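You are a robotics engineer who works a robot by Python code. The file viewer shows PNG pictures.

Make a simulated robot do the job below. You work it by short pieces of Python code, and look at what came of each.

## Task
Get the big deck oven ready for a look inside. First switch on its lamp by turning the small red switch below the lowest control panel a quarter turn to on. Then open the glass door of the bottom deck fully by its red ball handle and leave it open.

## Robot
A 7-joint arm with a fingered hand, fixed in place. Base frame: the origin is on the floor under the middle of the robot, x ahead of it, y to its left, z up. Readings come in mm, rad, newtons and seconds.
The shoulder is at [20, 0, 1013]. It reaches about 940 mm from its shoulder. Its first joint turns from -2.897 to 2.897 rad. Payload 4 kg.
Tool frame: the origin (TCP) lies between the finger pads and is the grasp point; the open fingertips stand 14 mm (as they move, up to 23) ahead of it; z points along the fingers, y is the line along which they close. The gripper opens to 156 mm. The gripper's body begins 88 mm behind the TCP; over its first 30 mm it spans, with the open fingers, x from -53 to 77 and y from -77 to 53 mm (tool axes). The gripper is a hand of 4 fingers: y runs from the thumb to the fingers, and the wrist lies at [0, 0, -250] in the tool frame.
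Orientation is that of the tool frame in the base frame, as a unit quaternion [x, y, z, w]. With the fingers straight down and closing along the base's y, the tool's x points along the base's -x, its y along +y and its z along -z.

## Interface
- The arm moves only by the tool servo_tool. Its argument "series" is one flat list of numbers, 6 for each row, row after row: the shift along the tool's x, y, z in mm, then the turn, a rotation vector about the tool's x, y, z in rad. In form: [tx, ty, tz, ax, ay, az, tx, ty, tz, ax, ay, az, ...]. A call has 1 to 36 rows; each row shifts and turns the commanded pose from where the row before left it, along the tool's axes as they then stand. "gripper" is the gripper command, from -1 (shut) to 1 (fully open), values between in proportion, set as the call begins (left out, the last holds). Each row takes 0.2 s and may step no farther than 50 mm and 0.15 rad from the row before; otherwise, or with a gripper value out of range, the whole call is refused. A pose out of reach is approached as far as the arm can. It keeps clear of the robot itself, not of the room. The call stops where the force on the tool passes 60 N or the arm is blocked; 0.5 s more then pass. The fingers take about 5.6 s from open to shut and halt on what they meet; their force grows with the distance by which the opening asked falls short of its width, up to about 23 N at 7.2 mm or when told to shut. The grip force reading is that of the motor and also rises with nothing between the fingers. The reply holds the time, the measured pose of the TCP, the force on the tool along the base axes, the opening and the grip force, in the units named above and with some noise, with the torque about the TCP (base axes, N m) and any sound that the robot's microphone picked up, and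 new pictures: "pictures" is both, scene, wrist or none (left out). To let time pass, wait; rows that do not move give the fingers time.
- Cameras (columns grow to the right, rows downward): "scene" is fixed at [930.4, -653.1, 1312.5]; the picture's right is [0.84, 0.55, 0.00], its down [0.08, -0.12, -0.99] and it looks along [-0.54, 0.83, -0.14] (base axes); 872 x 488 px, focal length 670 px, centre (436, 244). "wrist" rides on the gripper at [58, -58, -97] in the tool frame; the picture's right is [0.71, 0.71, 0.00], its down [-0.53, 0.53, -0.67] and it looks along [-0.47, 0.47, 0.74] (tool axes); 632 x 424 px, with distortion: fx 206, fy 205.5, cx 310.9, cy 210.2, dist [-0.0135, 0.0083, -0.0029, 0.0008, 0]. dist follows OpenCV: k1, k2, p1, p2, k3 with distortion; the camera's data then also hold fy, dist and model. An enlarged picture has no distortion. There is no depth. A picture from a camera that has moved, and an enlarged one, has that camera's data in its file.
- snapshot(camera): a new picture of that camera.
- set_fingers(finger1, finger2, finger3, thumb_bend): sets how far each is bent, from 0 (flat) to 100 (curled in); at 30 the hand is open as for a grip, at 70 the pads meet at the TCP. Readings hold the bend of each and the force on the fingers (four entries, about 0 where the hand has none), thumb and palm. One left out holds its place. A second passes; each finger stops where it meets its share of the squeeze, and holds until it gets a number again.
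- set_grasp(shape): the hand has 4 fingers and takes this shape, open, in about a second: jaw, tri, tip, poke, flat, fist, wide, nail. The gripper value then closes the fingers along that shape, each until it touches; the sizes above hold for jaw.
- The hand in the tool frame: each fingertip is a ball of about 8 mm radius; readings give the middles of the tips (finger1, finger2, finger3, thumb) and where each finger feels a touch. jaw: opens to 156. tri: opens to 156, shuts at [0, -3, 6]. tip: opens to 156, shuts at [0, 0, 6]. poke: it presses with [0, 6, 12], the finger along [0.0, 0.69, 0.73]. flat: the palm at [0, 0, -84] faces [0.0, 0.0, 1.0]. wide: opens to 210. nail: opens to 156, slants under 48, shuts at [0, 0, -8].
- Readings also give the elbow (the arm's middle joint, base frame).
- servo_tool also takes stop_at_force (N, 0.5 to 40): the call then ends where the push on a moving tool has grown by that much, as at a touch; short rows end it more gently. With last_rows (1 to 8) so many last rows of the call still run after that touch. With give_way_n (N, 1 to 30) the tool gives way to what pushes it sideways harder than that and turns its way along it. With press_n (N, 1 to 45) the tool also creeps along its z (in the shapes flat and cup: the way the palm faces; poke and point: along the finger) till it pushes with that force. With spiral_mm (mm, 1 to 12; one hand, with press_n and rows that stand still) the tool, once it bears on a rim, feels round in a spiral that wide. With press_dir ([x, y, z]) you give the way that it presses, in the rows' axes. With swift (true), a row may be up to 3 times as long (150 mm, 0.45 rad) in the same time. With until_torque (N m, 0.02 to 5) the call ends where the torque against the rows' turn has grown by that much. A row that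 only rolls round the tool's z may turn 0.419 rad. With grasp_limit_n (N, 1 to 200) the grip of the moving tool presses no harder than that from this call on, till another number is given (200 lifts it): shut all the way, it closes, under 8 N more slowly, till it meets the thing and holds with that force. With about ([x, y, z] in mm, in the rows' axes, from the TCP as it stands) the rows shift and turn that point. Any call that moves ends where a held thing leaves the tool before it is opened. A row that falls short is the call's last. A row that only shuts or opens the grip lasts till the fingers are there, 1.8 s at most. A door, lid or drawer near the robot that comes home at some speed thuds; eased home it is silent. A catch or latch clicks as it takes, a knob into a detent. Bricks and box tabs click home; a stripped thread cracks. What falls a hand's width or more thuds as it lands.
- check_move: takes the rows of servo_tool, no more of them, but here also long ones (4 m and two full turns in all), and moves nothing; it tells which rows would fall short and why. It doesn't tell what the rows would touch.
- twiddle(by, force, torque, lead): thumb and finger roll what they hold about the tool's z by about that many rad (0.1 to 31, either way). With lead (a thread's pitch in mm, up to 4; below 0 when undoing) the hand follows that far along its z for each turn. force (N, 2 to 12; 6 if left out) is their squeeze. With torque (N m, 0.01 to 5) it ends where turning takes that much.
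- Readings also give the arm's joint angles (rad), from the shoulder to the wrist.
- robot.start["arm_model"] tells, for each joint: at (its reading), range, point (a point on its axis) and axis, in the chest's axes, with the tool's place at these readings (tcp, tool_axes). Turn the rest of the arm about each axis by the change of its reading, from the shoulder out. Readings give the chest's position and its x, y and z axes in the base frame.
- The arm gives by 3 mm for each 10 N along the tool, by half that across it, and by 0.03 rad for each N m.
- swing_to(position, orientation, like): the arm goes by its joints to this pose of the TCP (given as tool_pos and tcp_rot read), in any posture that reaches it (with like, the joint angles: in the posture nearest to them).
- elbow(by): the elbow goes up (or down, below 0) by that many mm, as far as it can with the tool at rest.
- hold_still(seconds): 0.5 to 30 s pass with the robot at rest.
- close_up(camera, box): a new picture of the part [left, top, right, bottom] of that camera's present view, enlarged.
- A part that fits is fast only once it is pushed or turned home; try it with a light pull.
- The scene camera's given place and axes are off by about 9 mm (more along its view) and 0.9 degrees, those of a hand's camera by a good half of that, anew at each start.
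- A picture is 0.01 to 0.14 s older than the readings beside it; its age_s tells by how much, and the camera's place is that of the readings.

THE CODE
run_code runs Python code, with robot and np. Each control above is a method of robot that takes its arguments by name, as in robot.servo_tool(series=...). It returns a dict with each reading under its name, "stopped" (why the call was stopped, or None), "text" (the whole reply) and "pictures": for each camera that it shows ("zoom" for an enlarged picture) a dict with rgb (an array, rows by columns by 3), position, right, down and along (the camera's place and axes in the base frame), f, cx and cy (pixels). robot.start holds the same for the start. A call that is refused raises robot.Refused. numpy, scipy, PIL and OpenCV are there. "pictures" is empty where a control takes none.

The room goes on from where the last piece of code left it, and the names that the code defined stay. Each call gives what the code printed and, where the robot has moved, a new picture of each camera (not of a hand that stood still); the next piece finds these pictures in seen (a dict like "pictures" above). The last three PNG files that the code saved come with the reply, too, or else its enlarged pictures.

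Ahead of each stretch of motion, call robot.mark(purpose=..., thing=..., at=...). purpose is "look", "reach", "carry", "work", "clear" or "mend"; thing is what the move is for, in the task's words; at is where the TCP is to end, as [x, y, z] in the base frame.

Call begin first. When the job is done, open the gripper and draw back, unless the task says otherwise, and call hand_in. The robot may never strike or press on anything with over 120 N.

Request:
begin()

```text
The code runs in /workdir/runs/start0.
clock: 0.0
tool_pos: [144.1, 367.8, 1197.2]
tcp_rot: [0.0, 1.0, 0.0, -0.001]
ft_force: [-0.1, 0.5, 0.0]
ft_torque: [-0.01, 0.01, 0.01]
gripper_width: 156.1
grasp_force: 0.0
shape: jaw
bend: [30.0, 30.0, 30.0, 30.0]
finger forces: [0.1, 0.1, 0.0, 0.0, 0.0, 0.0]
fingertips: [[86.0, -0.1, 6.3], [-0.3, 86.5, 5.5], [-86.1, -0.3, 5.8], [-0.2, -85.6, 6.1]]
joint angles: [-0.082, 0.679, 1.974, 1.372, 2.461, -1.977, -2.866]
elbow: [208.9, 47.2, 1274.8]
chest position: [-0.3, 0.1, 1014.0]
chest axes: [[1.0, -0.0001, 0.0], [0.0001, 1.0, 0.0], [0.0, 0.0, 1.0]]
at 0 s; pictures: scene, wrist
```

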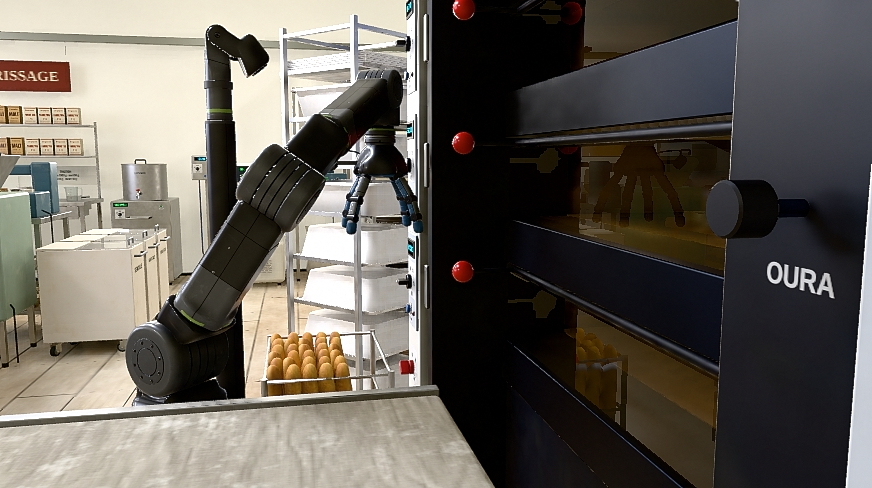

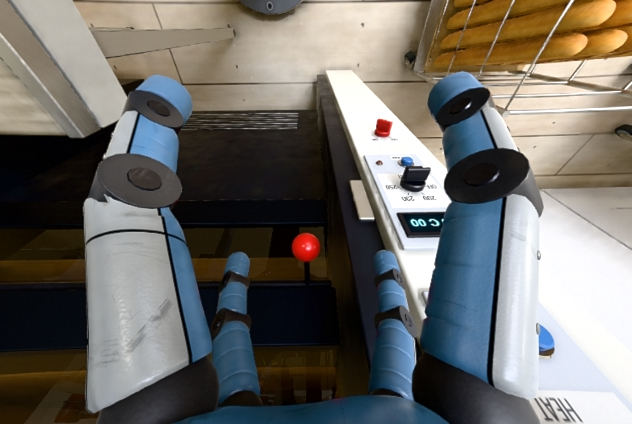

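```python
import json
s=robot.start
for k,v in s.items():
    if k!='pictures': print(k, v)
for c,p in s['pictures'].items():
    print(c,{k:v for k,v in p.items() if k!='rgb'})
z1=robot.close_up(camera='scene',box=[370,320,470,400])
z2=robot.close_up(camera='wrist',box=[345,100,425,160])
z3=robot.close_up(camera='scene',box=[380,200,620,400])
for z in (z1,z2,z3): print({k:v for k,v in z['pictures']['zoom'].items() if k!='rgb'}, z['pictures']['zoom']['rgb'].shape)
```

```text
stopped None
text clock: 0.0
tool_pos: [144.1, 367.8, 1197.2]
tcp_rot: [0.0, 1.0, 0.0, -0.001]
ft_force: [-0.1, 0.5, 0.0]
ft_torque: [-0.01, 0.01, 0.01]
gripper_width: 156.1
grasp_force: 0.0
shape: jaw
bend: [30.0, 30.0, 30.0, 30.0]
finger forces: [0.1, 0.1, 0.0, 0.0, 0.0, 0.0]
fingertips: [[86.0, -0.1, 6.3], [-0.3, 86.5, 5.5], [-86.1, -0.3, 5.8], [-0.2, -85.6, 6.1]]
joint angles: [-0.082, 0.679, 1.974, 1.372, 2.461, -1.977, -2.866]
elbow: [208.9, 47.2, 1274.8]
chest position: [-0.3, 0.1, 1014.0]
chest axes: [[1.0, -0.0001, 0.0], [0.0001, 1.0, 0.0], [0.0, 0.0, 1.0]]
clock 0.0
tool_pos [144.1, 367.8, 1197.2]
tcp_rot [0.0, 1.0, 0.0, -0.001]
ft_force [-0.1, 0.5, 0.0]
ft_torque [-0.01, 0.01, 0.01]
gripper_width 156.1
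grasp_force 0.0
shape jaw
bend [30.0, 30.0, 30.0, 30.0]
finger forces [0.1, 0.1, 0.0, 0.0, 0.0, 0.0]
fingertips [[86.0, -0.1, 6.3], [-0.3, 86.5, 5.5], [-86.1, -0.3, 5.8], [-0.2, -85.6, 6.1]]
joint angles [-0.082, 0.679, 1.974, 1.372, 2.461, -1.977, -2.866]
elbow [208.9, 47.2, 1274.8]
chest position [-0.3, 0.1, 1014.0]
chest axes [[1.0, -0.0001, 0.0], [0.0001, 1.0, 0.0], [0.0, 0.0, 1.0]]
arm_model {'at': [-0.08273, 0.67893, 1.97432, 1.372, 2.46179, -1.97728, -2.86653], 'range': [[-2.86234, 2.86234], [-1.46608, 2.05949], [-2.56563, 2.56563], [0.03491, 2.56563], [-2.86234, 2.86234], [-2.00713, 0.95993], [-3.00197, 3.00197]], 'point': [[20.0, 0.0, -164.7], [20.0, 0.0, 0.0], [81.1, 5.1, 76.0], [209.6, 50.1, 262.7], [206.2, 148.5, 335.4], [144.4, 367.5, 433.3], [144.4, 367.5, 363.3]], 'axis': [[0.0, 0.0, -1.0], [-0.0826, 0.9966, 0.0], [0.6258, 0.0519, 0.7783], [-0.6809, -0.4504, 0.5775], [-0.2494, 0.884, 0.3954], [0.9624, 0.2716, -0.0001], [-0.0001, 0.0, -1.0]], 'slides': [False, False, False, False, False, False, False], 'tcp': [144.4, 367.5, 183.0], 'tool_axes': [[-1.0, 0.0001, 0.0001], [0.0001, 1.0, 0.0], [-0.0001, 0.0, -1.0]]}
scene {'position': array([ 930.4, -653.1, 1312.5]), 'right': array([0.8366, 0.5478, 0.    ]), 'down': array([ 0.0754, -0.1152, -0.9905]), 'along': array([-0.5426,  0.8286, -0.1377]), 'f': 670.4, 'cx': 436.0, 'cy': 244.0, 'age_s': 0.101}
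wrist {'position': array([  85.1,  308.4, 1294. ]), 'right': array([-0.7084,  0.7059,  0.0012]), 'down': array([0.5255, 0.5261, 0.6687]), 'along': array([ 0.4714,  0.4742, -0.7436]), 'f': 206.0, 'cx': 310.9, 'cy': 210.2, 'fy': 205.5, 'dist': array([-0.0135,  0.0083, -0.0029,  0.0008,  0.    ]), 'model': 'radial', 'age_s': 0.109}
{'position': array([ 930.4, -653.1, 1312.5]), 'right': array([0.8366, 0.5478, 0.    ]), 'down': array([ 0.0754, -0.1152, -0.9905]), 'along': array([-0.5426,  0.8286, -0.1377]), 'f': 4089.3, 'cx': 533.6, 'cy': -463.6, 'age_s': 0.101} (488, 872, 3)
{'position': array([  85.1,  308.4, 1294. ]), 'right': array([-0.7084,  0.7059,  0.0012]), 'down': array([0.5255, 0.5261, 0.6687]), 'along': array([ 0.4714,  0.4742, -0.7436]), 'f': 1443.4, 'cx': -203.3, 'cy': 772.7, 'age_s': 0.109} (421, 632, 3)
{'position': array([ 930.4, -653.1, 1312.5]), 'right': array([0.8366, 0.5478, 0.    ]), 'down': array([ 0.0754, -0.1152, -0.9905]), 'along': array([-0.5426,  0.8286, -0.1377]), 'f': 1635.7, 'cx': 279.8, 'cy': 107.4, 'age_s': 0.101} (488, 872, 3)
at 0 s; pictures: 002_zoom.png, 003_zoom.png, 004_zoom.png
```

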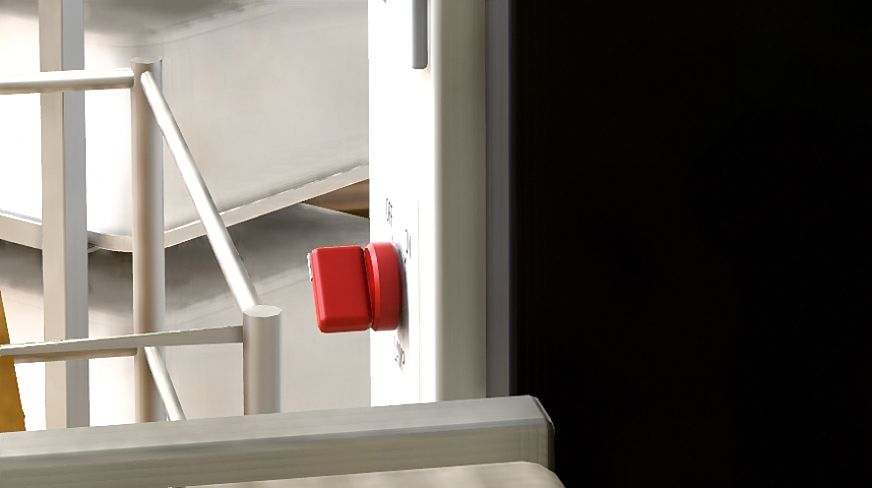

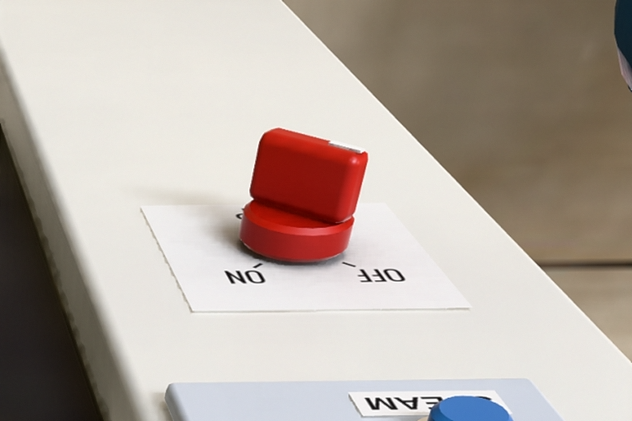

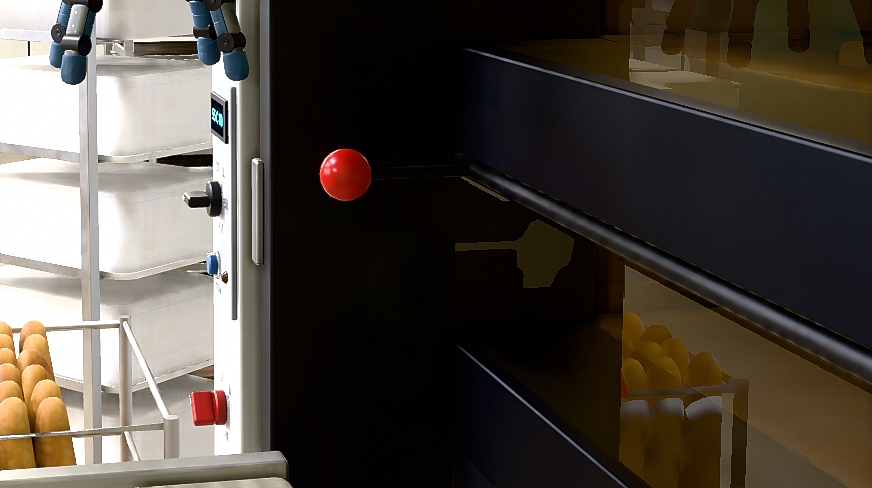

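```python
import cv2
from PIL import Image
from scipy.spatial.transform import Rotation as Rot
def ray(p,u,v):
    if 'dist' in p:
        K=np.array([[p['f'],0,p['cx']],[0,p.get('fy',p['f']),p['cy']],[0,0,1]])
        x,y=cv2.undistortPointsIter(np.array([[[u,v]]],float),K,np.array(p['dist']),None,None,(3,100,1e-9))[0,0]
    else:
        x=(u-p['cx'])/p['f']; y=(v-p['cy'])/p['f']
    d=np.array(p['along'])+x*np.array(p['right'])+y*np.array(p['down'])
    return np.array(p['position'],float), d/np.linalg.norm(d)
def tri(*rs):
    A=np.zeros((3,3));b=np.zeros(3)
    for o,d in rs:
        M=np.eye(3)-np.outer(d,d);A+=M;b+=M@o
    X=np.linalg.solve(A,b)
    return X,[float(np.linalg.norm(np.cross(X-o,d))) for o,d in rs]
def proj(p,X):
    X=np.atleast_2d(X)-p['position']
    c=np.stack([X@p['right'],X@p['down'],X@p['along']],1)
    if 'dist' in p:
        K=np.array([[p['f'],0,p['cx']],[0,p.get('fy',p['f']),p['cy']],[0,0,1]])
        return cv2.projectPoints(c,np.zeros(3),np.zeros(3),K,np.array(p['dist']))[0][:,0]
    return c[:,:2]/c[:,2:]*p['f']+[p['cx'],p['cy']]
def gam(im,g=0.45): return (255*(im/255.)**g).astype(np.uint8)
S0=s['pictures']['scene'];W0=s['pictures']['wrist']
Z=lambda z:z['pictures']['zoom']
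np.set_printoptions(precision=3,suppress=True)
print('ball',tri(ray(Z(z3),345.5,174.5),ray(W0,305.5,247)))
print('switch',tri(ray(Z(z1),316,290),ray(Z(z2),316,141)))
z4=robot.close_up(camera='wrist',box=[230,180,380,320])
z5=robot.close_up(camera='wrist',box=[310,60,460,260])
Image.fromarray(gam(Z(z4)['rgb'])).save('a.png')
Image.fromarray(Z(z5)['rgb']).save('b.png')
Image.fromarray(gam(S0['rgb'])).resize((1744,976),Image.LANCZOS).save('c.png')
```

```text
ball (array([ 264.05 ,  476.646, 1086.128]), [13.417389582625193, 13.417389582625344])
switch (array([ 73.358, 523.575, 832.934]), [8.209020726464844, 8.209020726464933])
at 0 s; pictures: a.png, b.png, c.png
```

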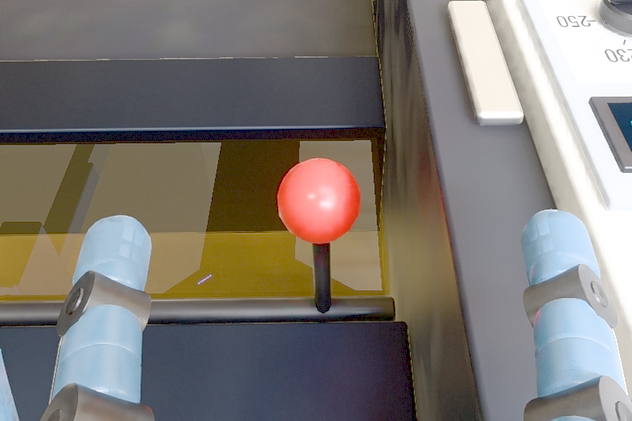

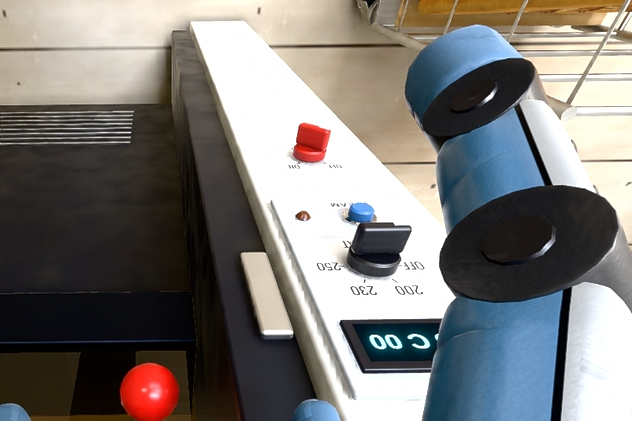

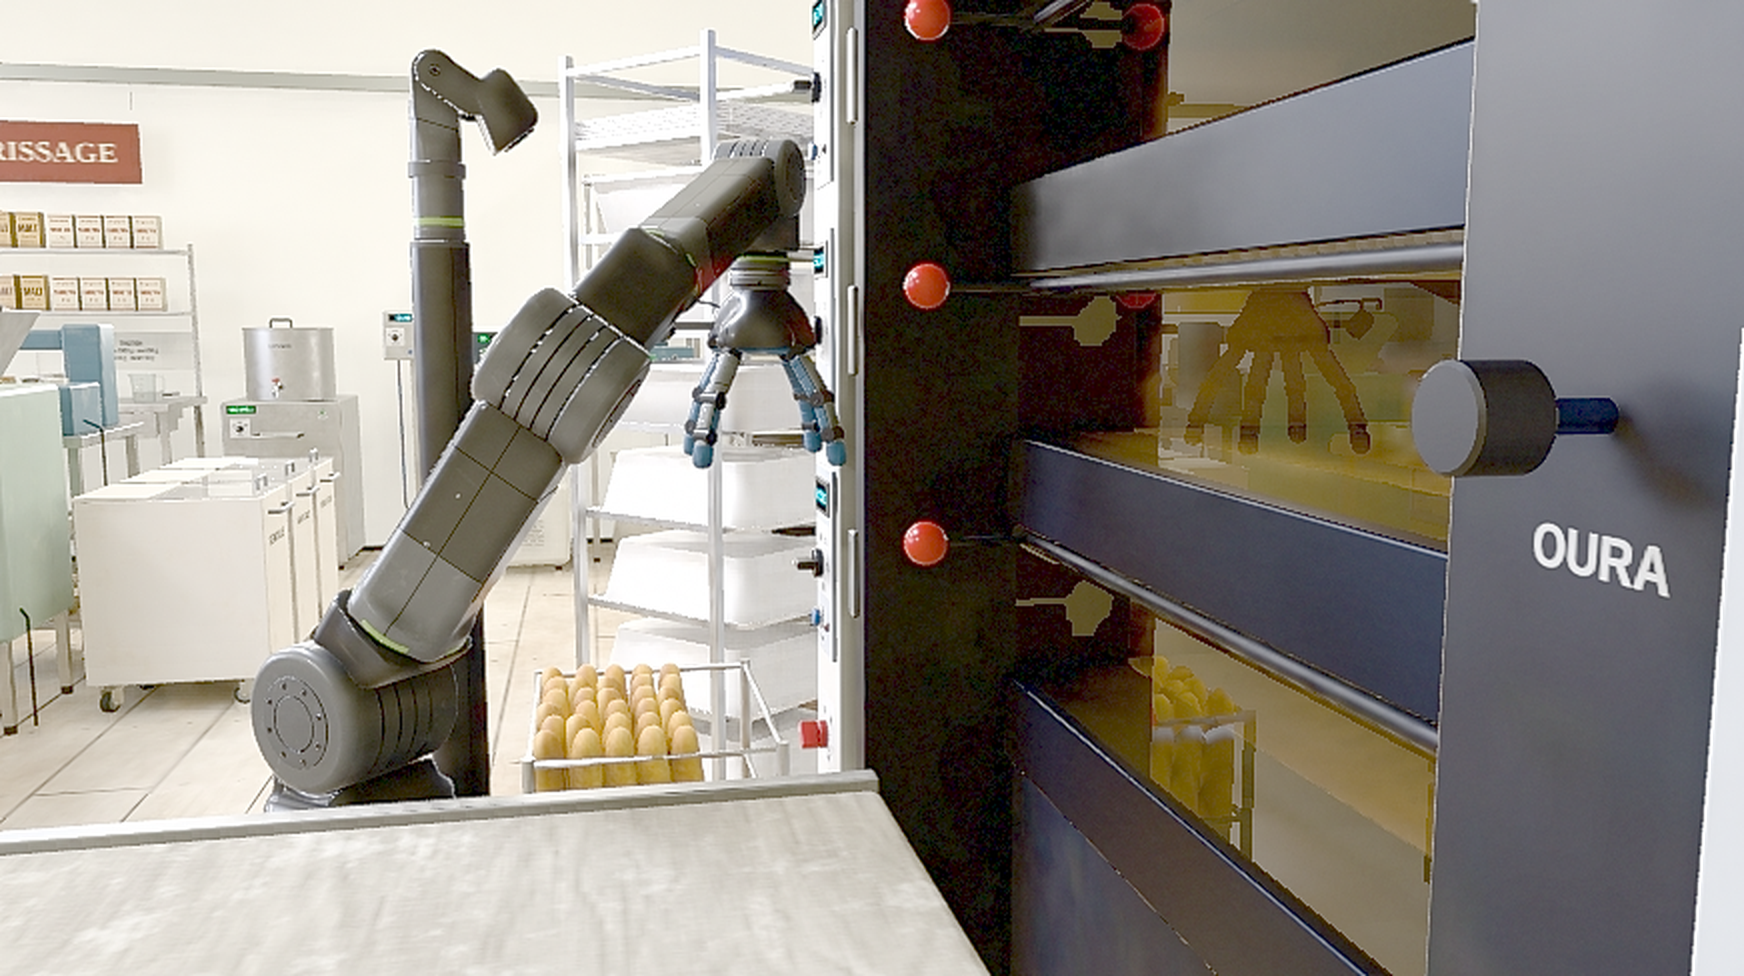

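```python
def pose(r):
    return np.array(r['tool_pos'],float), Rot.from_quat(r['tcp_rot']).as_matrix()
P0,R0=pose(s)
tips=np.array([[86,0,6],[0,86,6],[-86,0,6],[0,-86,6.]])
tw=P0+tips@R0.T
z6=robot.close_up(camera='scene',box=[315,165,460,246])
im=Z(z6)['rgb'].copy()
pp=proj(Z(z6),tw);print(pp)
for q in pp: cv2.circle(im,tuple(int(round(a)) for a in q),3,(255,0,0),-1)
Image.fromarray(im).save('a.png')
im=cv2.resize(W0['rgb'],None,fx=2,fy=2,interpolation=cv2.INTER_CUBIC)
pp=proj(W0,tw);print(pp)
for q in pp: cv2.circle(im,tuple(int(round(2*a)) for a in q),3,(255,0,0),-1)
Image.fromarray(gam(im,0.6)).save('b.png')
```

```text
[[213.073 284.159]
 [575.185 277.984]
 [641.295 312.978]
 [245.468 320.458]]
[[447.701  94.369]
 [382.953 255.945]
 [238.731 255.726]
 [175.04   94.098]]
at 0 s; pictures: a.png, b.png
```

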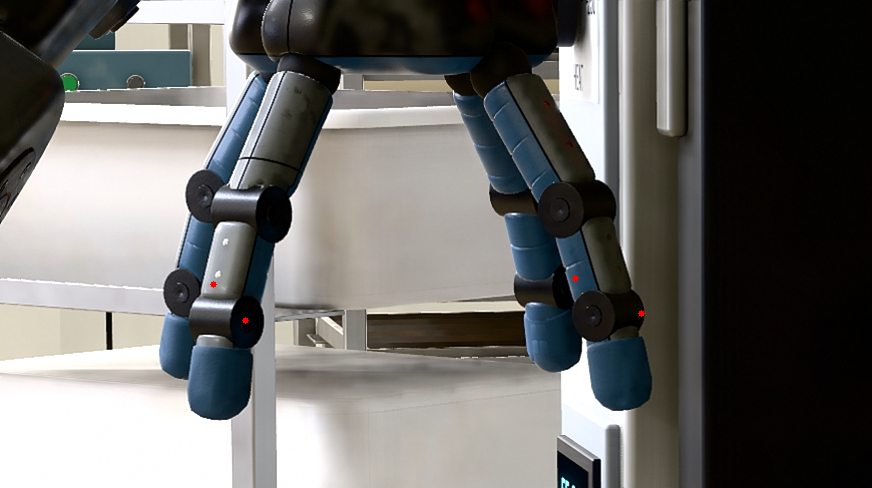

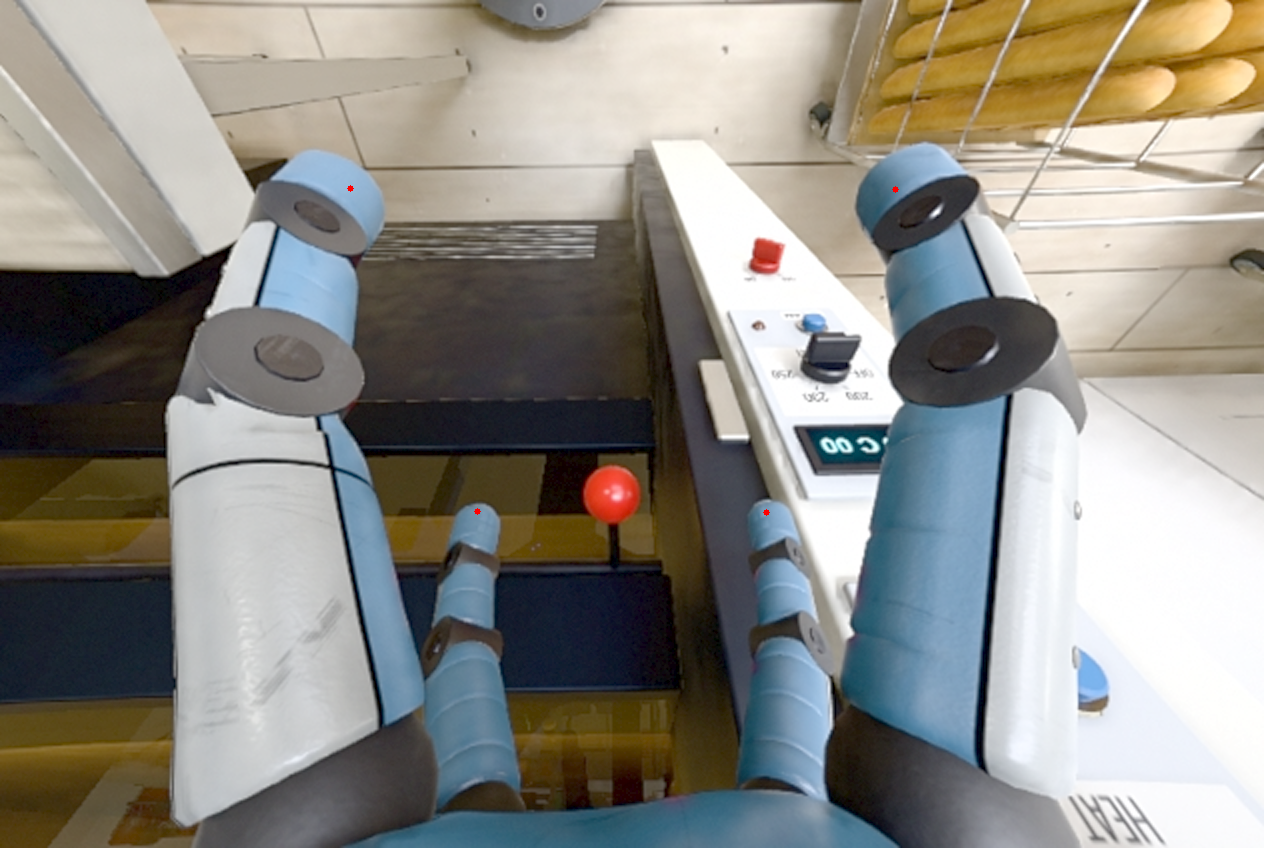

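```python
from scipy.optimize import least_squares
def undist(p,sc=1.0):
    if 'dist' not in p: return p
    K=np.array([[p['f'],0,p['cx']],[0,p['fy'],p['cy']],[0,0,1]])
    K2=np.array([[p['f'],0,p['cx']],[0,p['f'],p['cy']],[0,0,1]])
    q={k:v for k,v in p.items() if k not in('dist','fy')}
    q['rgb']=cv2.undistort(p['rgb'],K,np.array(p['dist']),None,K2);return q
def segs(p,minlen=35):
    p=undist(p)
    g=cv2.cvtColor(gam(p['rgb'],0.55),cv2.COLOR_RGB2GRAY)
    L=cv2.createLineSegmentDetector().detect(g)[0].reshape(-1,4)
    out=[]
    for l in L:
        n=np.hypot(l[2]-l[0],l[3]-l[1])
        if n>minlen:
            a=ray(p,l[0],l[1])[1];b=ray(p,l[2],l[3])[1];c=np.cross(a,b)
            out.append((c/np.linalg.norm(c),n,l))
    return out
def manh(ps,yaw0=np.pi/4):
    sg=sum([segs(p) for p in ps],[])
    N=np.array([a[0] for a in sg]);w=np.array([a[1] for a in sg])
    x=np.array([0,0,yaw0])
    for th in (0.06,0.03,0.015,0.008):
        M=(Rot.from_rotvec([x[0],x[1],0])*Rot.from_rotvec([0,0,x[2]])).as_matrix()
        e=np.abs(N@M);k=e.argmin(1);ok=e.min(1)<th
        f=lambda x:((N@(Rot.from_rotvec([x[0],x[1],0])*Rot.from_rotvec([0,0,x[2]])).as_matrix())[np.arange(len(N)),k]*w)[ok]
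        x=least_squares(f,x,loss='soft_l1',f_scale=0.3).x
    print(np.degrees(x),[int((ok&(k==i)).sum()) for i in range(3)])
    return x
xs=manh([S0]);xw=manh([W0]);xw2=manh([W0,Z(z4),Z(z5),Z(z2)]); xs2=manh([S0,Z(z3),Z(z1)])
```

```text
[-0.582 -0.401 45.138] [18, 42, 53]
[-0.194 -0.337 45.669] [7, 31, 15]
[-0.434 -0.423 45.502] [9, 108, 57]
[-0.575 -0.426 45.096] [48, 81, 107]
at 0 s; pictures: none, as the robot has not moved
```

```python
yaw=np.radians(45.3)
n_=np.array([np.cos(yaw),np.sin(yaw),0]);r_=np.array([np.sin(yaw),-np.cos(yaw),0]);u_=np.array([0,0,1.])
O=np.stack([r_,n_,u_],1)  # oven -> base
ov=lambda X:np.array(X)@O
bs=lambda X:np.array(X,float)@O.T
def corr(p,Rc,dp=0):
    q=dict(p)
    for k in('right','down','along'): q[k]=Rc@np.array(p[k])
    q['position']=np.array(p['position'])+dp
    return q
def cR(x): return (Rot.from_rotvec([0,0,yaw-x[2]])*Rot.from_rotvec([x[0],x[1],0]).inv()).as_matrix()
RS=cR(xs2)
obs=np.array([[187,356],[552,349],[619,385],[219,394.]])
dS=least_squares(lambda d:np.r_[(proj(corr(Z(z6),RS,d),tw)-obs).ravel()/3,d/9],np.zeros(3)).x;print(dS)
cS=lambda p:corr(p,RS,dS)
RW=cR((xw+xw2)/2)
cW=lambda p:corr(p,RW)
def T(*a):
    X,e=tri(*a);return ov(X),np.round(e,1)
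print('ball',T(ray(cS(Z(z3)),345.5,174.5),ray(cW(Z(z4)),319.5,200.5)))
print('switch front',T(ray(cS(Z(z1)),315,290),ray(cW(Z(z2)),316,139)))
print('rod',T(ray(cS(Z(z3)),468,168),ray(cW(Z(z4)),323,310)))
print('heat knob',T(ray(cS(Z(z3)),185,199),ray(cW(Z(z5)),384,224)))
print('steam',T(ray(cS(Z(z3)),207,264),ray(cW(Z(z5)),361,206)))
z7=robot.close_up(camera='scene',box=[440,235,585,316])
Image.fromarray(gam(Z(z7)['rgb'],0.4)).save('a.png')
z8=robot.close_up(camera='scene',box=[430,0,650,170])
Image.fromarray(gam(Z(z8)['rgb'],0.4)).save('b.png')
z9=robot.close_up(camera='wrist',box=[0,0,330,220])
Image.fromarray(gam(Z(z9)['rgb'],0.8)).save('c.png')
print(ov(P0), ov([20,0,1013]))
```

```text
[ 6.383 12.174  6.241]
ball (array([-148.999,  524.737, 1100.632]), array([1.8, 1.8]))
switch front (array([-310.208,  422.624,  860.637]), array([0.8, 0.8]))
rod (array([-148.634,  628.207, 1103.018]), array([2.2, 2.2]))
heat knob (array([-296.644,  415.899, 1057.516]), array([1.4, 1.4]))
steam (array([-311.376,  437.402,  994.355]), array([1.1, 1.1]))
[-156.282  362.791 1197.2  ] [  14.216   14.068 1013.   ]
at 0 s; pictures: a.png, b.png, c.png
```

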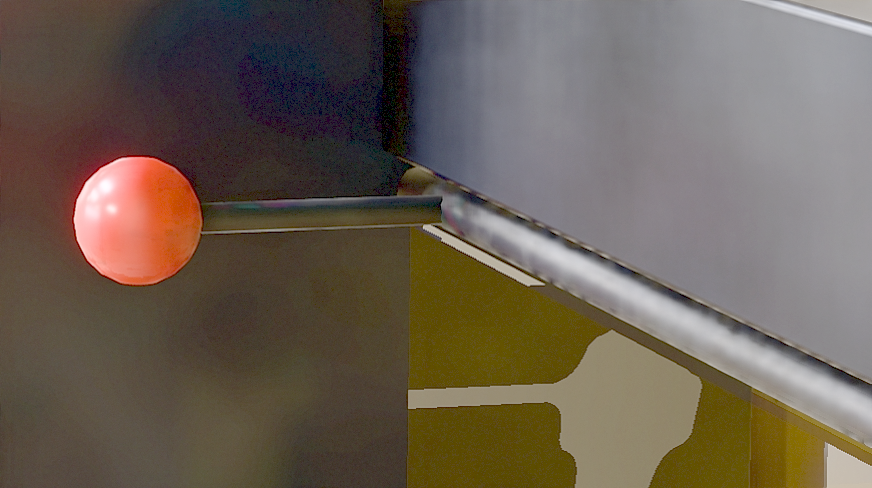

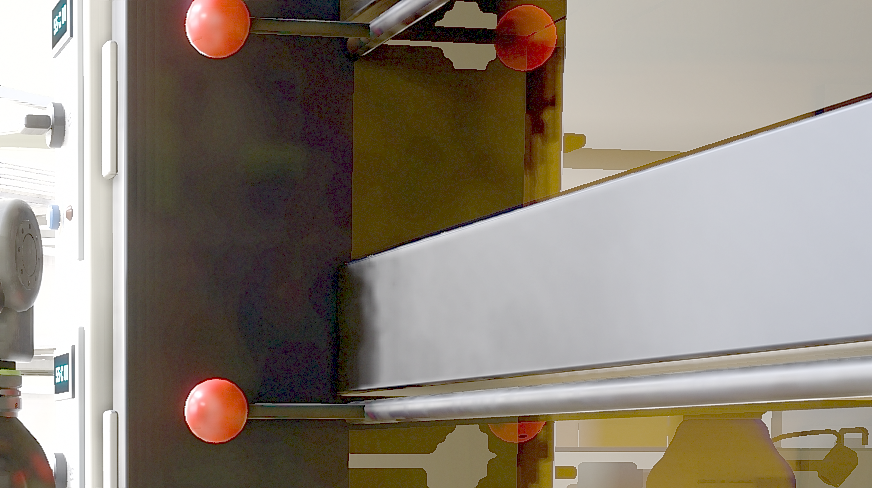

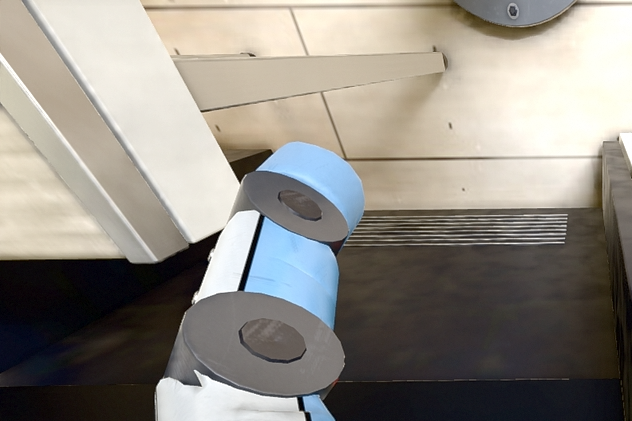

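```python
def onp(rr,ax,val):
    o,d=ov(rr[0]),ov(rr[1]);return o+d*(val-o[ax])/d[ax]
print('rod end wrist',onp(ray(cW(Z(z4)),392,309),2,1102))
print('beam corner',onp(ray(cW(Z(z4)),407,322),2,1114))
print('sill corner',T(ray(cS(Z(z3)),457,346),ray(cW(Z(z4)),383,126)))
print('hinge plate top',T(ray(cS(Z(z3)),256,158),ray(cW(Z(z4)),500,122)))
print('hinge plate bottom',T(ray(cS(Z(z3)),256,265),ray(cW(Z(z4)),466,2)))
print('ON',T(ray(cS(Z(z1)),408,245),ray(cW(Z(z2)),244,277)))
print('OFF',T(ray(cS(Z(z1)),389,212),ray(cW(Z(z2)),381,276)))
print('table corner',T(ray(cS(Z(z1)),535,397),ray(cW(Z(z9)),160,263)))
for nm,uv in dict(a=(268,128),b=(368,152),c=(262,137),d=(354,163),mark1=(330,142),mark2=(362,151)).items():
    print(nm,onp(ray(cW(Z(z2)),*uv),1,423))
for nm,uv in dict(a=(140,206),b=(384,204),c=(470,309),d=(191,311),tickOn=(258,266),tickOff=(349,265)).items():
    print(nm,onp(ray(cW(Z(z2)),*uv),1,458))
for nm,uv in dict(colL=(247,22),colR=(191,22),dk=(172,31),dk2=(173,104)).items():
    print(nm,onp(ray(cW(Z(z5)),*uv),2,0))
print('trolley',T(ray(cS(Z(z1)),263,312),ray(cW(W0),505,111)))
Image.fromarray(Z(robot.close_up(camera='wrist',box=[365,110,405,145]))['rgb']).save('a.png')
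z10=robot.close_up(camera='wrist',box=[390,0,632,200])
Image.fromarray(Z(z10)['rgb']).save('b.png')
z11=robot.close_up(camera='scene',box=[230,290,450,420])
Image.fromarray(Z(z11)['rgb']).save('c.png')
```

```text
rod end wrist [-191.318  634.71  1102.   ]
beam corner [-198.981  628.147 1114.   ]
sill corner (array([-197.179,  636.74 ,  938.434]), array([1.5, 1.5]))
hinge plate top (array([-229.093,  467.096, 1103.747]), array([2.1, 2.1]))
hinge plate bottom (array([-230.258,  467.246, 1010.507]), array([2., 2.]))
ON (array([-290.518,  454.021,  881.691]), array([1.3, 1.3]))
OFF (array([-330.666,  454.042,  882.208]), array([1.3, 1.3]))
table corner (array([181.102, 401.245, 988.388]), array([1.1, 1.1]))
a [-298.364  423.     852.111]
b [-321.414  423.     873.228]
c [-294.682  423.     859.771]
d [-314.883  423.     881.827]
mark1 [-313.067  423.     864.658]
mark2 [-319.972  423.     872.361]
a [-272.149  458.     818.683]
b [-351.974  458.     819.527]
c [-351.537  458.     899.711]
d [-271.817  458.     898.762]
tickOn [-298.694  458.     867.857]
tickOff [-326.231  458.     867.942]
colL [-385.822  457.307    0.   ]
colR [-245.406  455.933    0.   ]
dk [-198.026  474.496    0.   ]
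dk2 [-202.575  647.153    0.   ]
trolley (array([-654.627,  448.706,  740.629]), array([2.2, 2.2]))
at 0 s; pictures: a.png, b.png, c.png
```

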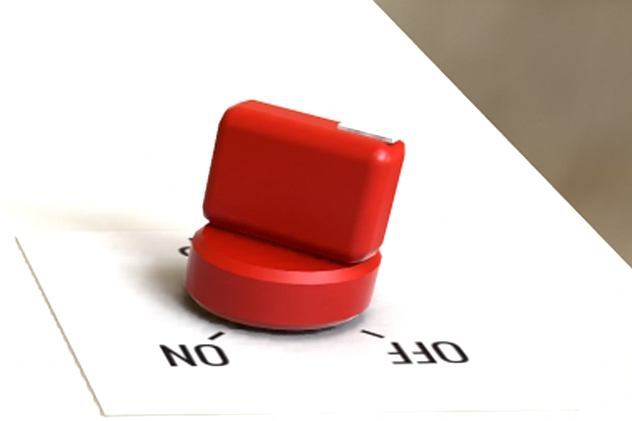

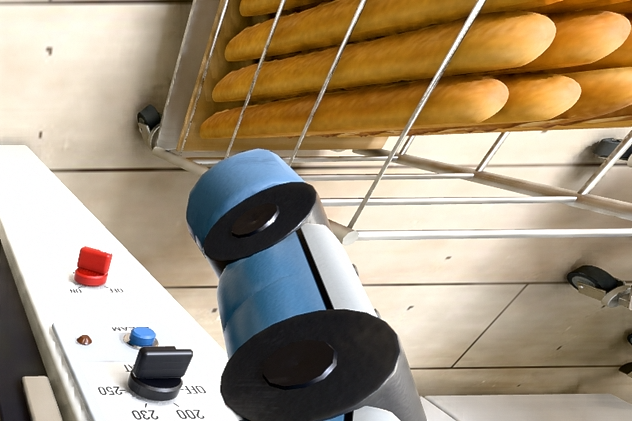

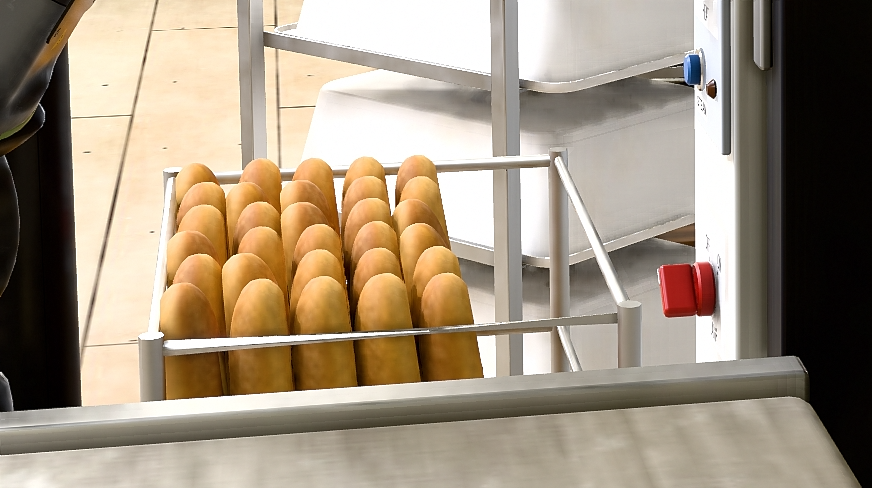

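```python
from scipy.spatial.transform import Slerp
am=s['arm_model'];q0=np.array(am['at']);rng=np.array(am['range']);PT=np.array(am['point']);AX=np.array(am['axis']);AX/=np.linalg.norm(AX,axis=1)[:,None]
CH=np.array(s['chest position'])
def fk(q):
    R=np.eye(3);t=np.zeros(3);pts=[]
    for i in range(7):
        pts.append(R@PT[i]+t+CH)
        Ri=Rot.from_rotvec(AX[i]*(q[i]-q0[i])).as_matrix()
        t=R@(PT[i]-Ri@PT[i])+t;R=R@Ri
    return R@np.array(am['tcp'])+t+CH,R@np.array(am['tool_axes']).T,np.array(pts)
def ik(P,R,qi,w=0.5):
    def f(q):
        p,Rq,_=fk(q)
        return np.r_[p-P,300*Rot.from_matrix(Rq@R.T).as_rotvec(),w*(q-qi)]
    r=least_squares(f,np.clip(qi,rng[:,0]+1e-3,rng[:,1]-1e-3),bounds=(rng[:,0],rng[:,1]))
    return r.x,np.linalg.norm(r.fun[:6])
c=np.sqrt(.5)
RB=np.array([[-c,0,-c],[-c,0,c],[0,1,0]]).T   # oven frame: z into oven, camera below
def ori(roll=0,down=0,left=0):
    # roll about tool z, then lean left, then pitch down about the hinge direction
    return O@Rot.from_euler('x',-down,degrees=True).as_matrix()@Rot.from_euler('z',left,degrees=True).as_matrix()@RB@Rot.from_euler('z',roll,degrees=True).as_matrix()
def rows(P,R,poses):
    out=[]
    for p,Rn in poses:
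        out+=list(R.T@(p-P))+list(Rot.from_matrix(R.T@Rn).as_rotvec());P,R=p,Rn
    return [float(a) for a in out]
def ease(N,a=0.25):
    t=(np.arange(N)+.5)/N;v=np.minimum(1,np.minimum(t,1-t)/a);return np.cumsum(v)/v.sum()
def bez(pts,t):
    pts=[np.array(p,float) for p in pts]
    while len(pts)>1: pts=[a+(b-a)*t for a,b in zip(pts,pts[1:])]
    return pts[0]
def path(pts,Ra,Rb,N):
    sl=Slerp([0,1],Rot.from_matrix([Ra,Rb]))
    return [(bez(pts,t),sl(min(t,1)).as_matrix()) for t in ease(N)]
def sim(q,poses,every=3):
    for i,(p,R) in enumerate(poses):
        q,e=ik(p,R,q)
        if i%every==0 or i==len(poses)-1:
            pt=fk(q)[2];print(i,np.round(q,2),round(e,1),'tcp',ov(p).round(),'elb',ov(pt[3]).round(),'wr',ov(pt[5]).round())
    return q
for roll in(-90,90):
    ps=path([P0,bs([-260,330,930]),bs([-311,365,861])],R0,ori(roll),24)
    print(roll);q=sim(q0,ps)
    ps2=[(bs([-311,428,861]),ori(roll+a)) for a in (0,30,60,90)]
    q=sim(q,ps2,1)
    print(robot.check_move(series=rows(P0,R0,ps+ps2))['text'])
```

```text
-90
0 [-0.08  0.68  1.97  1.38  2.46 -1.97 -2.87] 0.0 tcp [-157.  362. 1195.] elb [ 114.  183. 1277.] wr [-158.  361. 1445.]
3 [-0.08  0.67  1.98  1.54  2.38 -1.89 -2.88] 0.0 tcp [-171.  358. 1159.] elb [ 113.  181. 1278.] wr [-192.  335. 1407.]
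6 [-0.14  0.62  1.93  1.81  2.22 -1.73 -2.88] 0.0 tcp [-200.  352. 1088.] elb [  95.  178. 1286.] wr [-256.  278. 1321.]
9 [-0.36  0.53  1.73  2.02  2.02 -1.6  -2.82] 0.0 tcp [-229.  348. 1019.] elb [  46.  173. 1299.] wr [-308.  217. 1217.]
12 [-0.76  0.56  1.38  2.15  1.74 -1.62 -2.7 ] 0.0 tcp [-255.  347.  961.] elb [ -18.  194. 1286.] wr [-338.  164. 1111.]
15 [-1.09  0.72  1.08  2.22  1.42 -1.76 -2.63] 0.0 tcp [-279.  351.  915.] elb [ -84.  222. 1247.] wr [-344.  128. 1008.]
18 [-1.3   0.87  0.82  2.23  1.13 -1.89 -2.65] 0.0 tcp [-298.  358.  880.] elb [-139.  233. 1204.] wr [-331.  112.  917.]
21 [-1.39  0.95  0.66  2.23  0.97 -1.95 -2.69] 0.0 tcp [-309.  364.  864.] elb [-164.  233. 1181.] wr [-315.  114.  869.]
23 [-1.41  0.96  0.63  2.23  0.93 -1.96 -2.69] 0.0 tcp [-311.  365.  861.] elb [-168.  232. 1177.] wr [-311.  115.  861.]
0 [-1.34  0.93  0.56  2.15  0.82 -1.82 -2.75] 0.0 tcp [-311.  428.  861.] elb [-149.  243. 1183.] wr [-311.  178.  861.]
1 [-1.24  0.99  0.66  2.15  0.75 -1.88 -2.29] 0.0 tcp [-311.  428.  861.] elb [-132.  263. 1169.] wr [-311.  178.  861.]
2 [-1.14  1.06  0.76  2.15  0.65 -1.95 -1.85] 0.0 tcp [-311.  428.  861.] elb [-112.  285. 1149.] wr [-311.  178.  861.]
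3 [-1.05  1.14  0.85  2.15  0.55 -2.01 -1.42] 0.0 tcp [-311.  428.  861.] elb [ -92.  303. 1127.] wr [-311.  178.  861.]
every row is in reach
fingertips at the last pose, as now bent (base frame): [[42.0, 570.0, 799.0], [42.0, 570.0, 921.0], [128.0, 484.0, 921.0], [128.0, 484.0, 799.0]]
90
0 [-0.07  0.68  1.98  1.39  2.46 -1.96 -2.86] 0.0 tcp [-157.  362. 1195.] elb [ 116.  182. 1276.] wr [-156.  361. 1445.]
3 [ 0.07  0.73  2.09  1.61  2.44 -1.76 -2.71] 0.0 tcp [-171.  358. 1159.] elb [ 147.  172. 1268.] wr [-150.  335. 1407.]
6 [ 0.26  0.82  2.21  2.01  2.29 -1.37 -2.37] 0.0 tcp [-200.  352. 1088.] elb [ 192.  149. 1253.] wr [-144.  278. 1321.]
9 [ 0.42  0.76  2.25  2.37  1.98 -0.94 -1.85] 0.0 tcp [-229.  348. 1019.] elb [ 198.  115. 1266.] wr [-150.  216. 1217.]
12 [ 0.75  0.31  2.49  2.57  1.44 -0.56 -0.85] 8.9 tcp [-255.  347.  961.] elb [  84.   39. 1333.] wr [-181.  170. 1117.]
15 [ 0.66 -0.2   2.57  2.57  1.05 -0.86  0.17] 13.4 tcp [-279.  351.  915.] elb [ -83.   23. 1327.] wr [-229.  132. 1009.]
18 [ 0.53 -0.66  2.57  2.43  1.25 -1.06  0.64] 0.0 tcp [-298.  358.  880.] elb [-208.  -22. 1252.] wr [-266.  112.  917.]
21 [ 0.49 -0.89  2.57  2.26  1.47 -1.11  0.73] 0.0 tcp [-309.  364.  864.] elb [-253.  -44. 1196.] wr [-304.  114.  869.]
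23 [ 0.49 -0.92  2.57  2.23  1.52 -1.12  0.74] 0.0 tcp [-311.  365.  861.] elb [-259.  -47. 1186.] wr [-311.  115.  861.]
0 [ 0.61 -0.98  2.5   2.15  1.38 -1.04  0.78] 0.0 tcp [-311.  428.  861.] elb [-273.  -14. 1171.] wr [-311.  178.  861.]
1 [ 0.64 -0.96  2.53  2.15  1.37 -1.07  1.3 ] 0.0 tcp [-311.  428.  861.] elb [-271.   -5. 1176.] wr [-311.  178.  861.]
2 [ 0.67 -0.94  2.56  2.15  1.35 -1.1   1.81] 0.0 tcp [-311.  428.  861.] elb [-268.    4. 1180.] wr [-311.  178.  861.]
3 [ 0.67 -0.94  2.57  2.15  1.35 -1.1   2.34] 0.0 tcp [-311.  428.  861.] elb [-268.    4. 1181.] wr [-311.  178.  861.]
would fall short: row 13, 14, 15, 16, 17, 18, 19, 20, 21, 22, 23, 24, 25 (row 13: joint 4 at its end (1 is at the shoulder); short by 14.0 mm and 0.087 rad; another posture of the arm reaches the last pose)
fingertips at the last pose, as now bent (base frame): [[128.0, 484.0, 921.0], [129.0, 484.0, 799.0], [42.0, 570.0, 799.0], [42.0, 570.0, 921.0]]
at 0 s; pictures: scene, wrist
```

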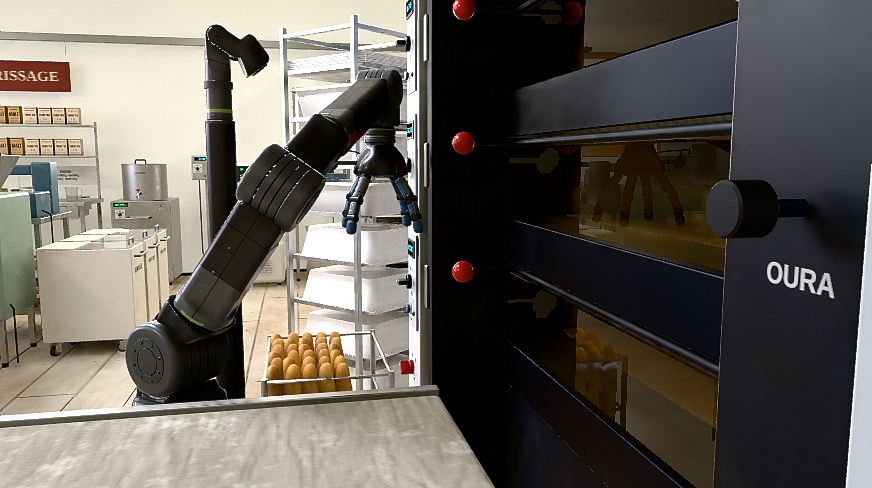

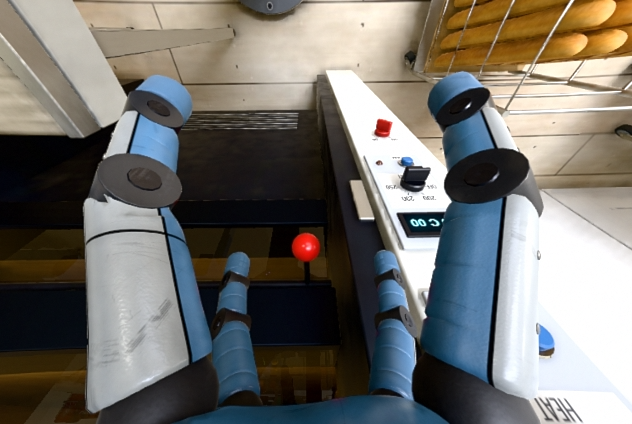

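```python
ps=path([P0,bs([-220,300,1050]),bs([-311,320,870]),bs([-311,375,861])],R0,ori(-90),22)
hp=np.array([[123,0,-4],[-123,0,-4],[0,94,14],[0,-94,14],[0,0,23],[80,-80,-80]])
for i,(p,R) in enumerate(ps):
    X=ov(p+hp@R.T);k=X[:,1].argmax()
    print(i,X[k].round(),'knob',np.linalg.norm(X-[-297,420,1057],axis=1).min().round())
rw=np.array(rows(P0,R0,ps)).reshape(-1,6);print(np.linalg.norm(rw[:,:3],axis=1).max(),np.linalg.norm(rw[:,3:],axis=1).max())
print(robot.check_move(series=rows(P0,R0,ps))['text'])
q=sim(q0,ps)
```

```text
0 [ -71.  449. 1200.] knob 144.0
1 [ -76.  447. 1196.] knob 135.0
2 [ -84.  445. 1189.] knob 121.0
3 [ -97.  442. 1180.] knob 101.0
4 [-115.  438. 1167.] knob 77.0
5 [-137.  433. 1152.] knob 52.0
6 [-161.  429. 1135.] knob 43.0
7 [-185.  424. 1119.] knob 56.0
8 [-210.  419. 1102.] knob 80.0
9 [-234.  414. 1084.] knob 69.0
10 [-259.  409. 1067.] knob 41.0
11 [-282.  404. 1050.] knob 23.0
12 [-304.  399. 1033.] knob 33.0
13 [-325.  393. 1016.] knob 56.0
14 [-344.  388. 1001.] knob 80.0
15 [-361.  384.  986.] knob 103.0
16 [-376.  379.  972.] knob 123.0
17 [-307.  384.  865.] knob 137.0
18 [-309.  390.  862.] knob 146.0
19 [-310.  394.  861.] knob 146.0
20 [-311.  397.  861.] knob 144.0
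21 [-311.  398.  861.] knob 143.0
31.081139860657508 0.12686580988992152
every row is in reach
fingertips at the last pose, as now bent (base frame): [[91.0, 446.0, 799.0], [5.0, 532.0, 799.0], [5.0, 532.0, 921.0], [91.0, 446.0, 921.0]]
0 [-0.08  0.68  1.98  1.38  2.46 -1.97 -2.87] 0.0 tcp [-157.  362. 1195.] elb [ 114.  183. 1277.] wr [-159.  360. 1445.]
3 [-0.06  0.66  2.01  1.57  2.38 -1.89 -2.87] 0.0 tcp [-174.  348. 1158.] elb [ 114.  177. 1280.] wr [-198.  321. 1405.]
6 [-0.15  0.58  1.96  1.88  2.21 -1.72 -2.84] 0.0 tcp [-209.  330. 1080.] elb [  87.  169. 1294.] wr [-272.  244. 1307.]
9 [-0.52  0.47  1.63  2.08  2.   -1.58 -2.76] 0.0 tcp [-246.  324. 1001.] elb [  17.  164. 1306.] wr [-328.  176. 1186.]
12 [-1.    0.64  1.21  2.16  1.64 -1.69 -2.62] 0.0 tcp [-278.  330.  934.] elb [ -64.  206. 1268.] wr [-357.  130. 1062.]
15 [-1.27  0.83  0.9   2.19  1.29 -1.83 -2.61] 0.0 tcp [-301.  347.  885.] elb [-131.  226. 1217.] wr [-353.  111.  950.]
18 [-1.39  0.92  0.67  2.21  1.02 -1.91 -2.67] 0.0 tcp [-310.  367.  864.] elb [-162.  229. 1188.] wr [-325.  118.  879.]
21 [-1.42  0.94  0.6   2.22  0.93 -1.92 -2.69] 0.0 tcp [-311.  375.  861.] elb [-168.  229. 1182.] wr [-311.  125.  861.]
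at 0 s; pictures: scene, wrist
```

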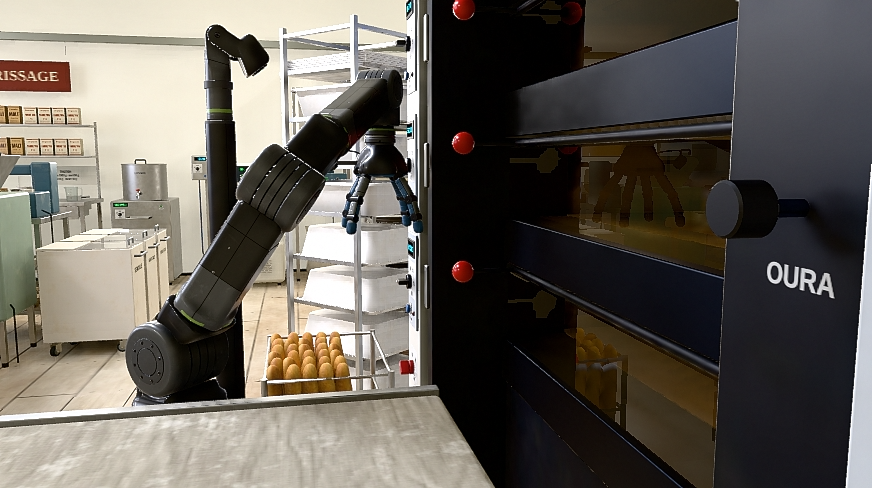

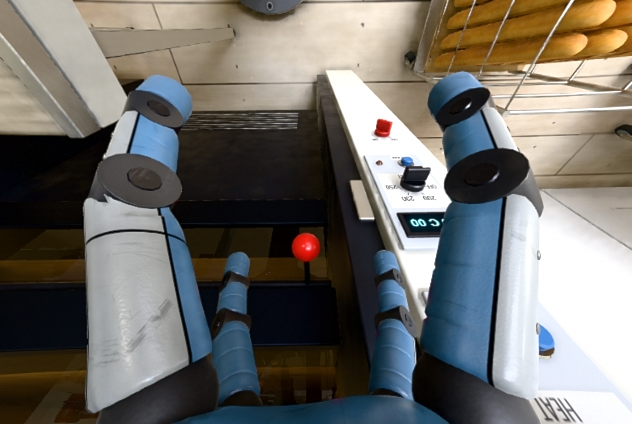

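```python
ps=path([P0,bs([-215,275,1020]),bs([-311,285,862]),bs([-311,380,861])],R0,ori(-90),22)
cl=[]
for i,(p,R) in enumerate(ps):
    X=ov(p+hp@R.T); m=X[:,0]<-240
    if m.any() and X[m][:,2].max()>980: cl.append(X[m][:,1].max())
print(max(cl))
ck=robot.check_move(series=rows(P0,R0,ps))['text'];print(ck)
print(min(np.linalg.norm(ov(p+hp@R.T)-[-297,420,1057],axis=1).min() for p,R in ps))
assert ck.startswith('every row')
robot.mark(purpose='reach',thing='small red switch',at=[float(a) for a in bs([-311,428,861])])
r=robot.set_grasp(shape='tip')
r=robot.servo_tool(series=rows(P0,R0,ps),gripper=-0.55,pictures='both')
print(r['text']);Pc,Rc=ps[-1]
P1,R1=pose(r);print(ov(P1))
W1=r['pictures']['wrist']
```

```text
402.8537425500293
every row is in reach
fingertips at the last pose, as now bent (base frame): [[95.0, 450.0, 799.0], [8.0, 536.0, 799.0], [8.0, 536.0, 921.0], [95.0, 450.0, 921.0]]
46.13084459497417
clock: 5.8
tool_pos: [48.1, 488.5, 860.7]
tcp_rot: [-0.5, 0.501, 0.002, 0.707]
ft_force: [-0.2, 0.3, -0.4]
ft_torque: [-0.02, 0.03, -0.02]
gripper_width: 33.6
grasp_force: 0.1
shape: tip
bend: [2.0, 61.0, 2.0, 61.0]
finger forces: [0.1, 0.0, 0.0, 0.0, 0.1, 0.0]
fingertips: [[115.3, 0.0, -11.7], [-0.6, 25.7, 5.1], [-115.2, 0.2, -11.2], [1.4, -26.4, 7.5]]
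joint angles: [-1.546, 0.874, 0.463, 2.211, 1.016, -1.819, -2.627]
elbow: [10.7, 272.8, 1195.4]
joints allow a turn about the tool's z of: [5.76, 0.0]
chest position: [-0.3, 0.2, 1014.0]
chest axes: [[1.0, 0.0, 0.0], [0.0, 1.0, 0.0], [0.0, 0.0, 1.0]]
[-309.419  381.059  860.7  ]
at 6 s; pictures: scene, wrist
```

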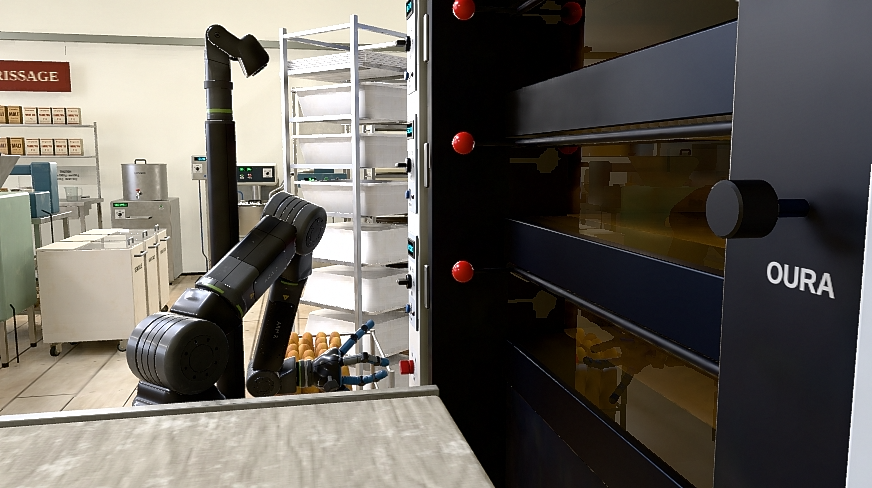

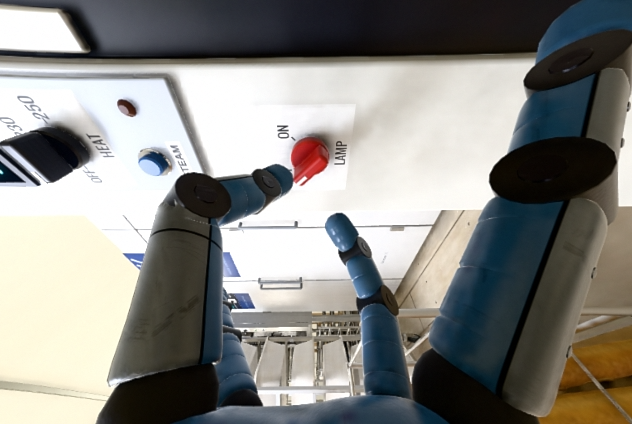

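```python
za=robot.close_up(camera='wrist',box=[240,95,380,200])
zb=robot.close_up(camera='scene',box=[330,330,430,400])
Image.fromarray(Z(za)['rgb']).resize((1264,2*Z(za)['rgb'].shape[0]),Image.LANCZOS).save('a.png')
im=Z(zb)['rgb'].copy()
for q in proj(cS(Z(zb)),P1+np.array(r['fingertips'])@R1.T): cv2.circle(im,tuple(int(round(a)) for a in q),3,(255,255,0),-1)
Image.fromarray(im).save('b.png')
print(za['text'])
print({k:v for k,v in Z(za).items() if k!='rgb'})
print({k:v for k,v in W1.items() if k!='rgb'})
```

```text
4.00 times; it has an f, cx and cy of its own
{'position': array([ 36.1, 362.9, 859.5]), 'right': array([-0.003,  0.001, -1.   ]), 'down': array([-0.999,  0.052,  0.003]), 'along': array([0.052, 0.999, 0.001]), 'f': 824.3, 'cx': 319.9, 'cy': 461.8, 'age_s': 0.111}
{'position': array([ 36.1, 362.9, 859.5]), 'right': array([-0.003,  0.001, -1.   ]), 'down': array([-0.999,  0.052,  0.003]), 'along': array([0.052, 0.999, 0.001]), 'f': 206.0, 'cx': 310.9, 'cy': 210.2, 'fy': 205.5, 'dist': array([-0.013,  0.008, -0.003,  0.001,  0.   ]), 'model': 'radial', 'age_s': 0.111}
at 6 s; pictures: a.png, b.png
```

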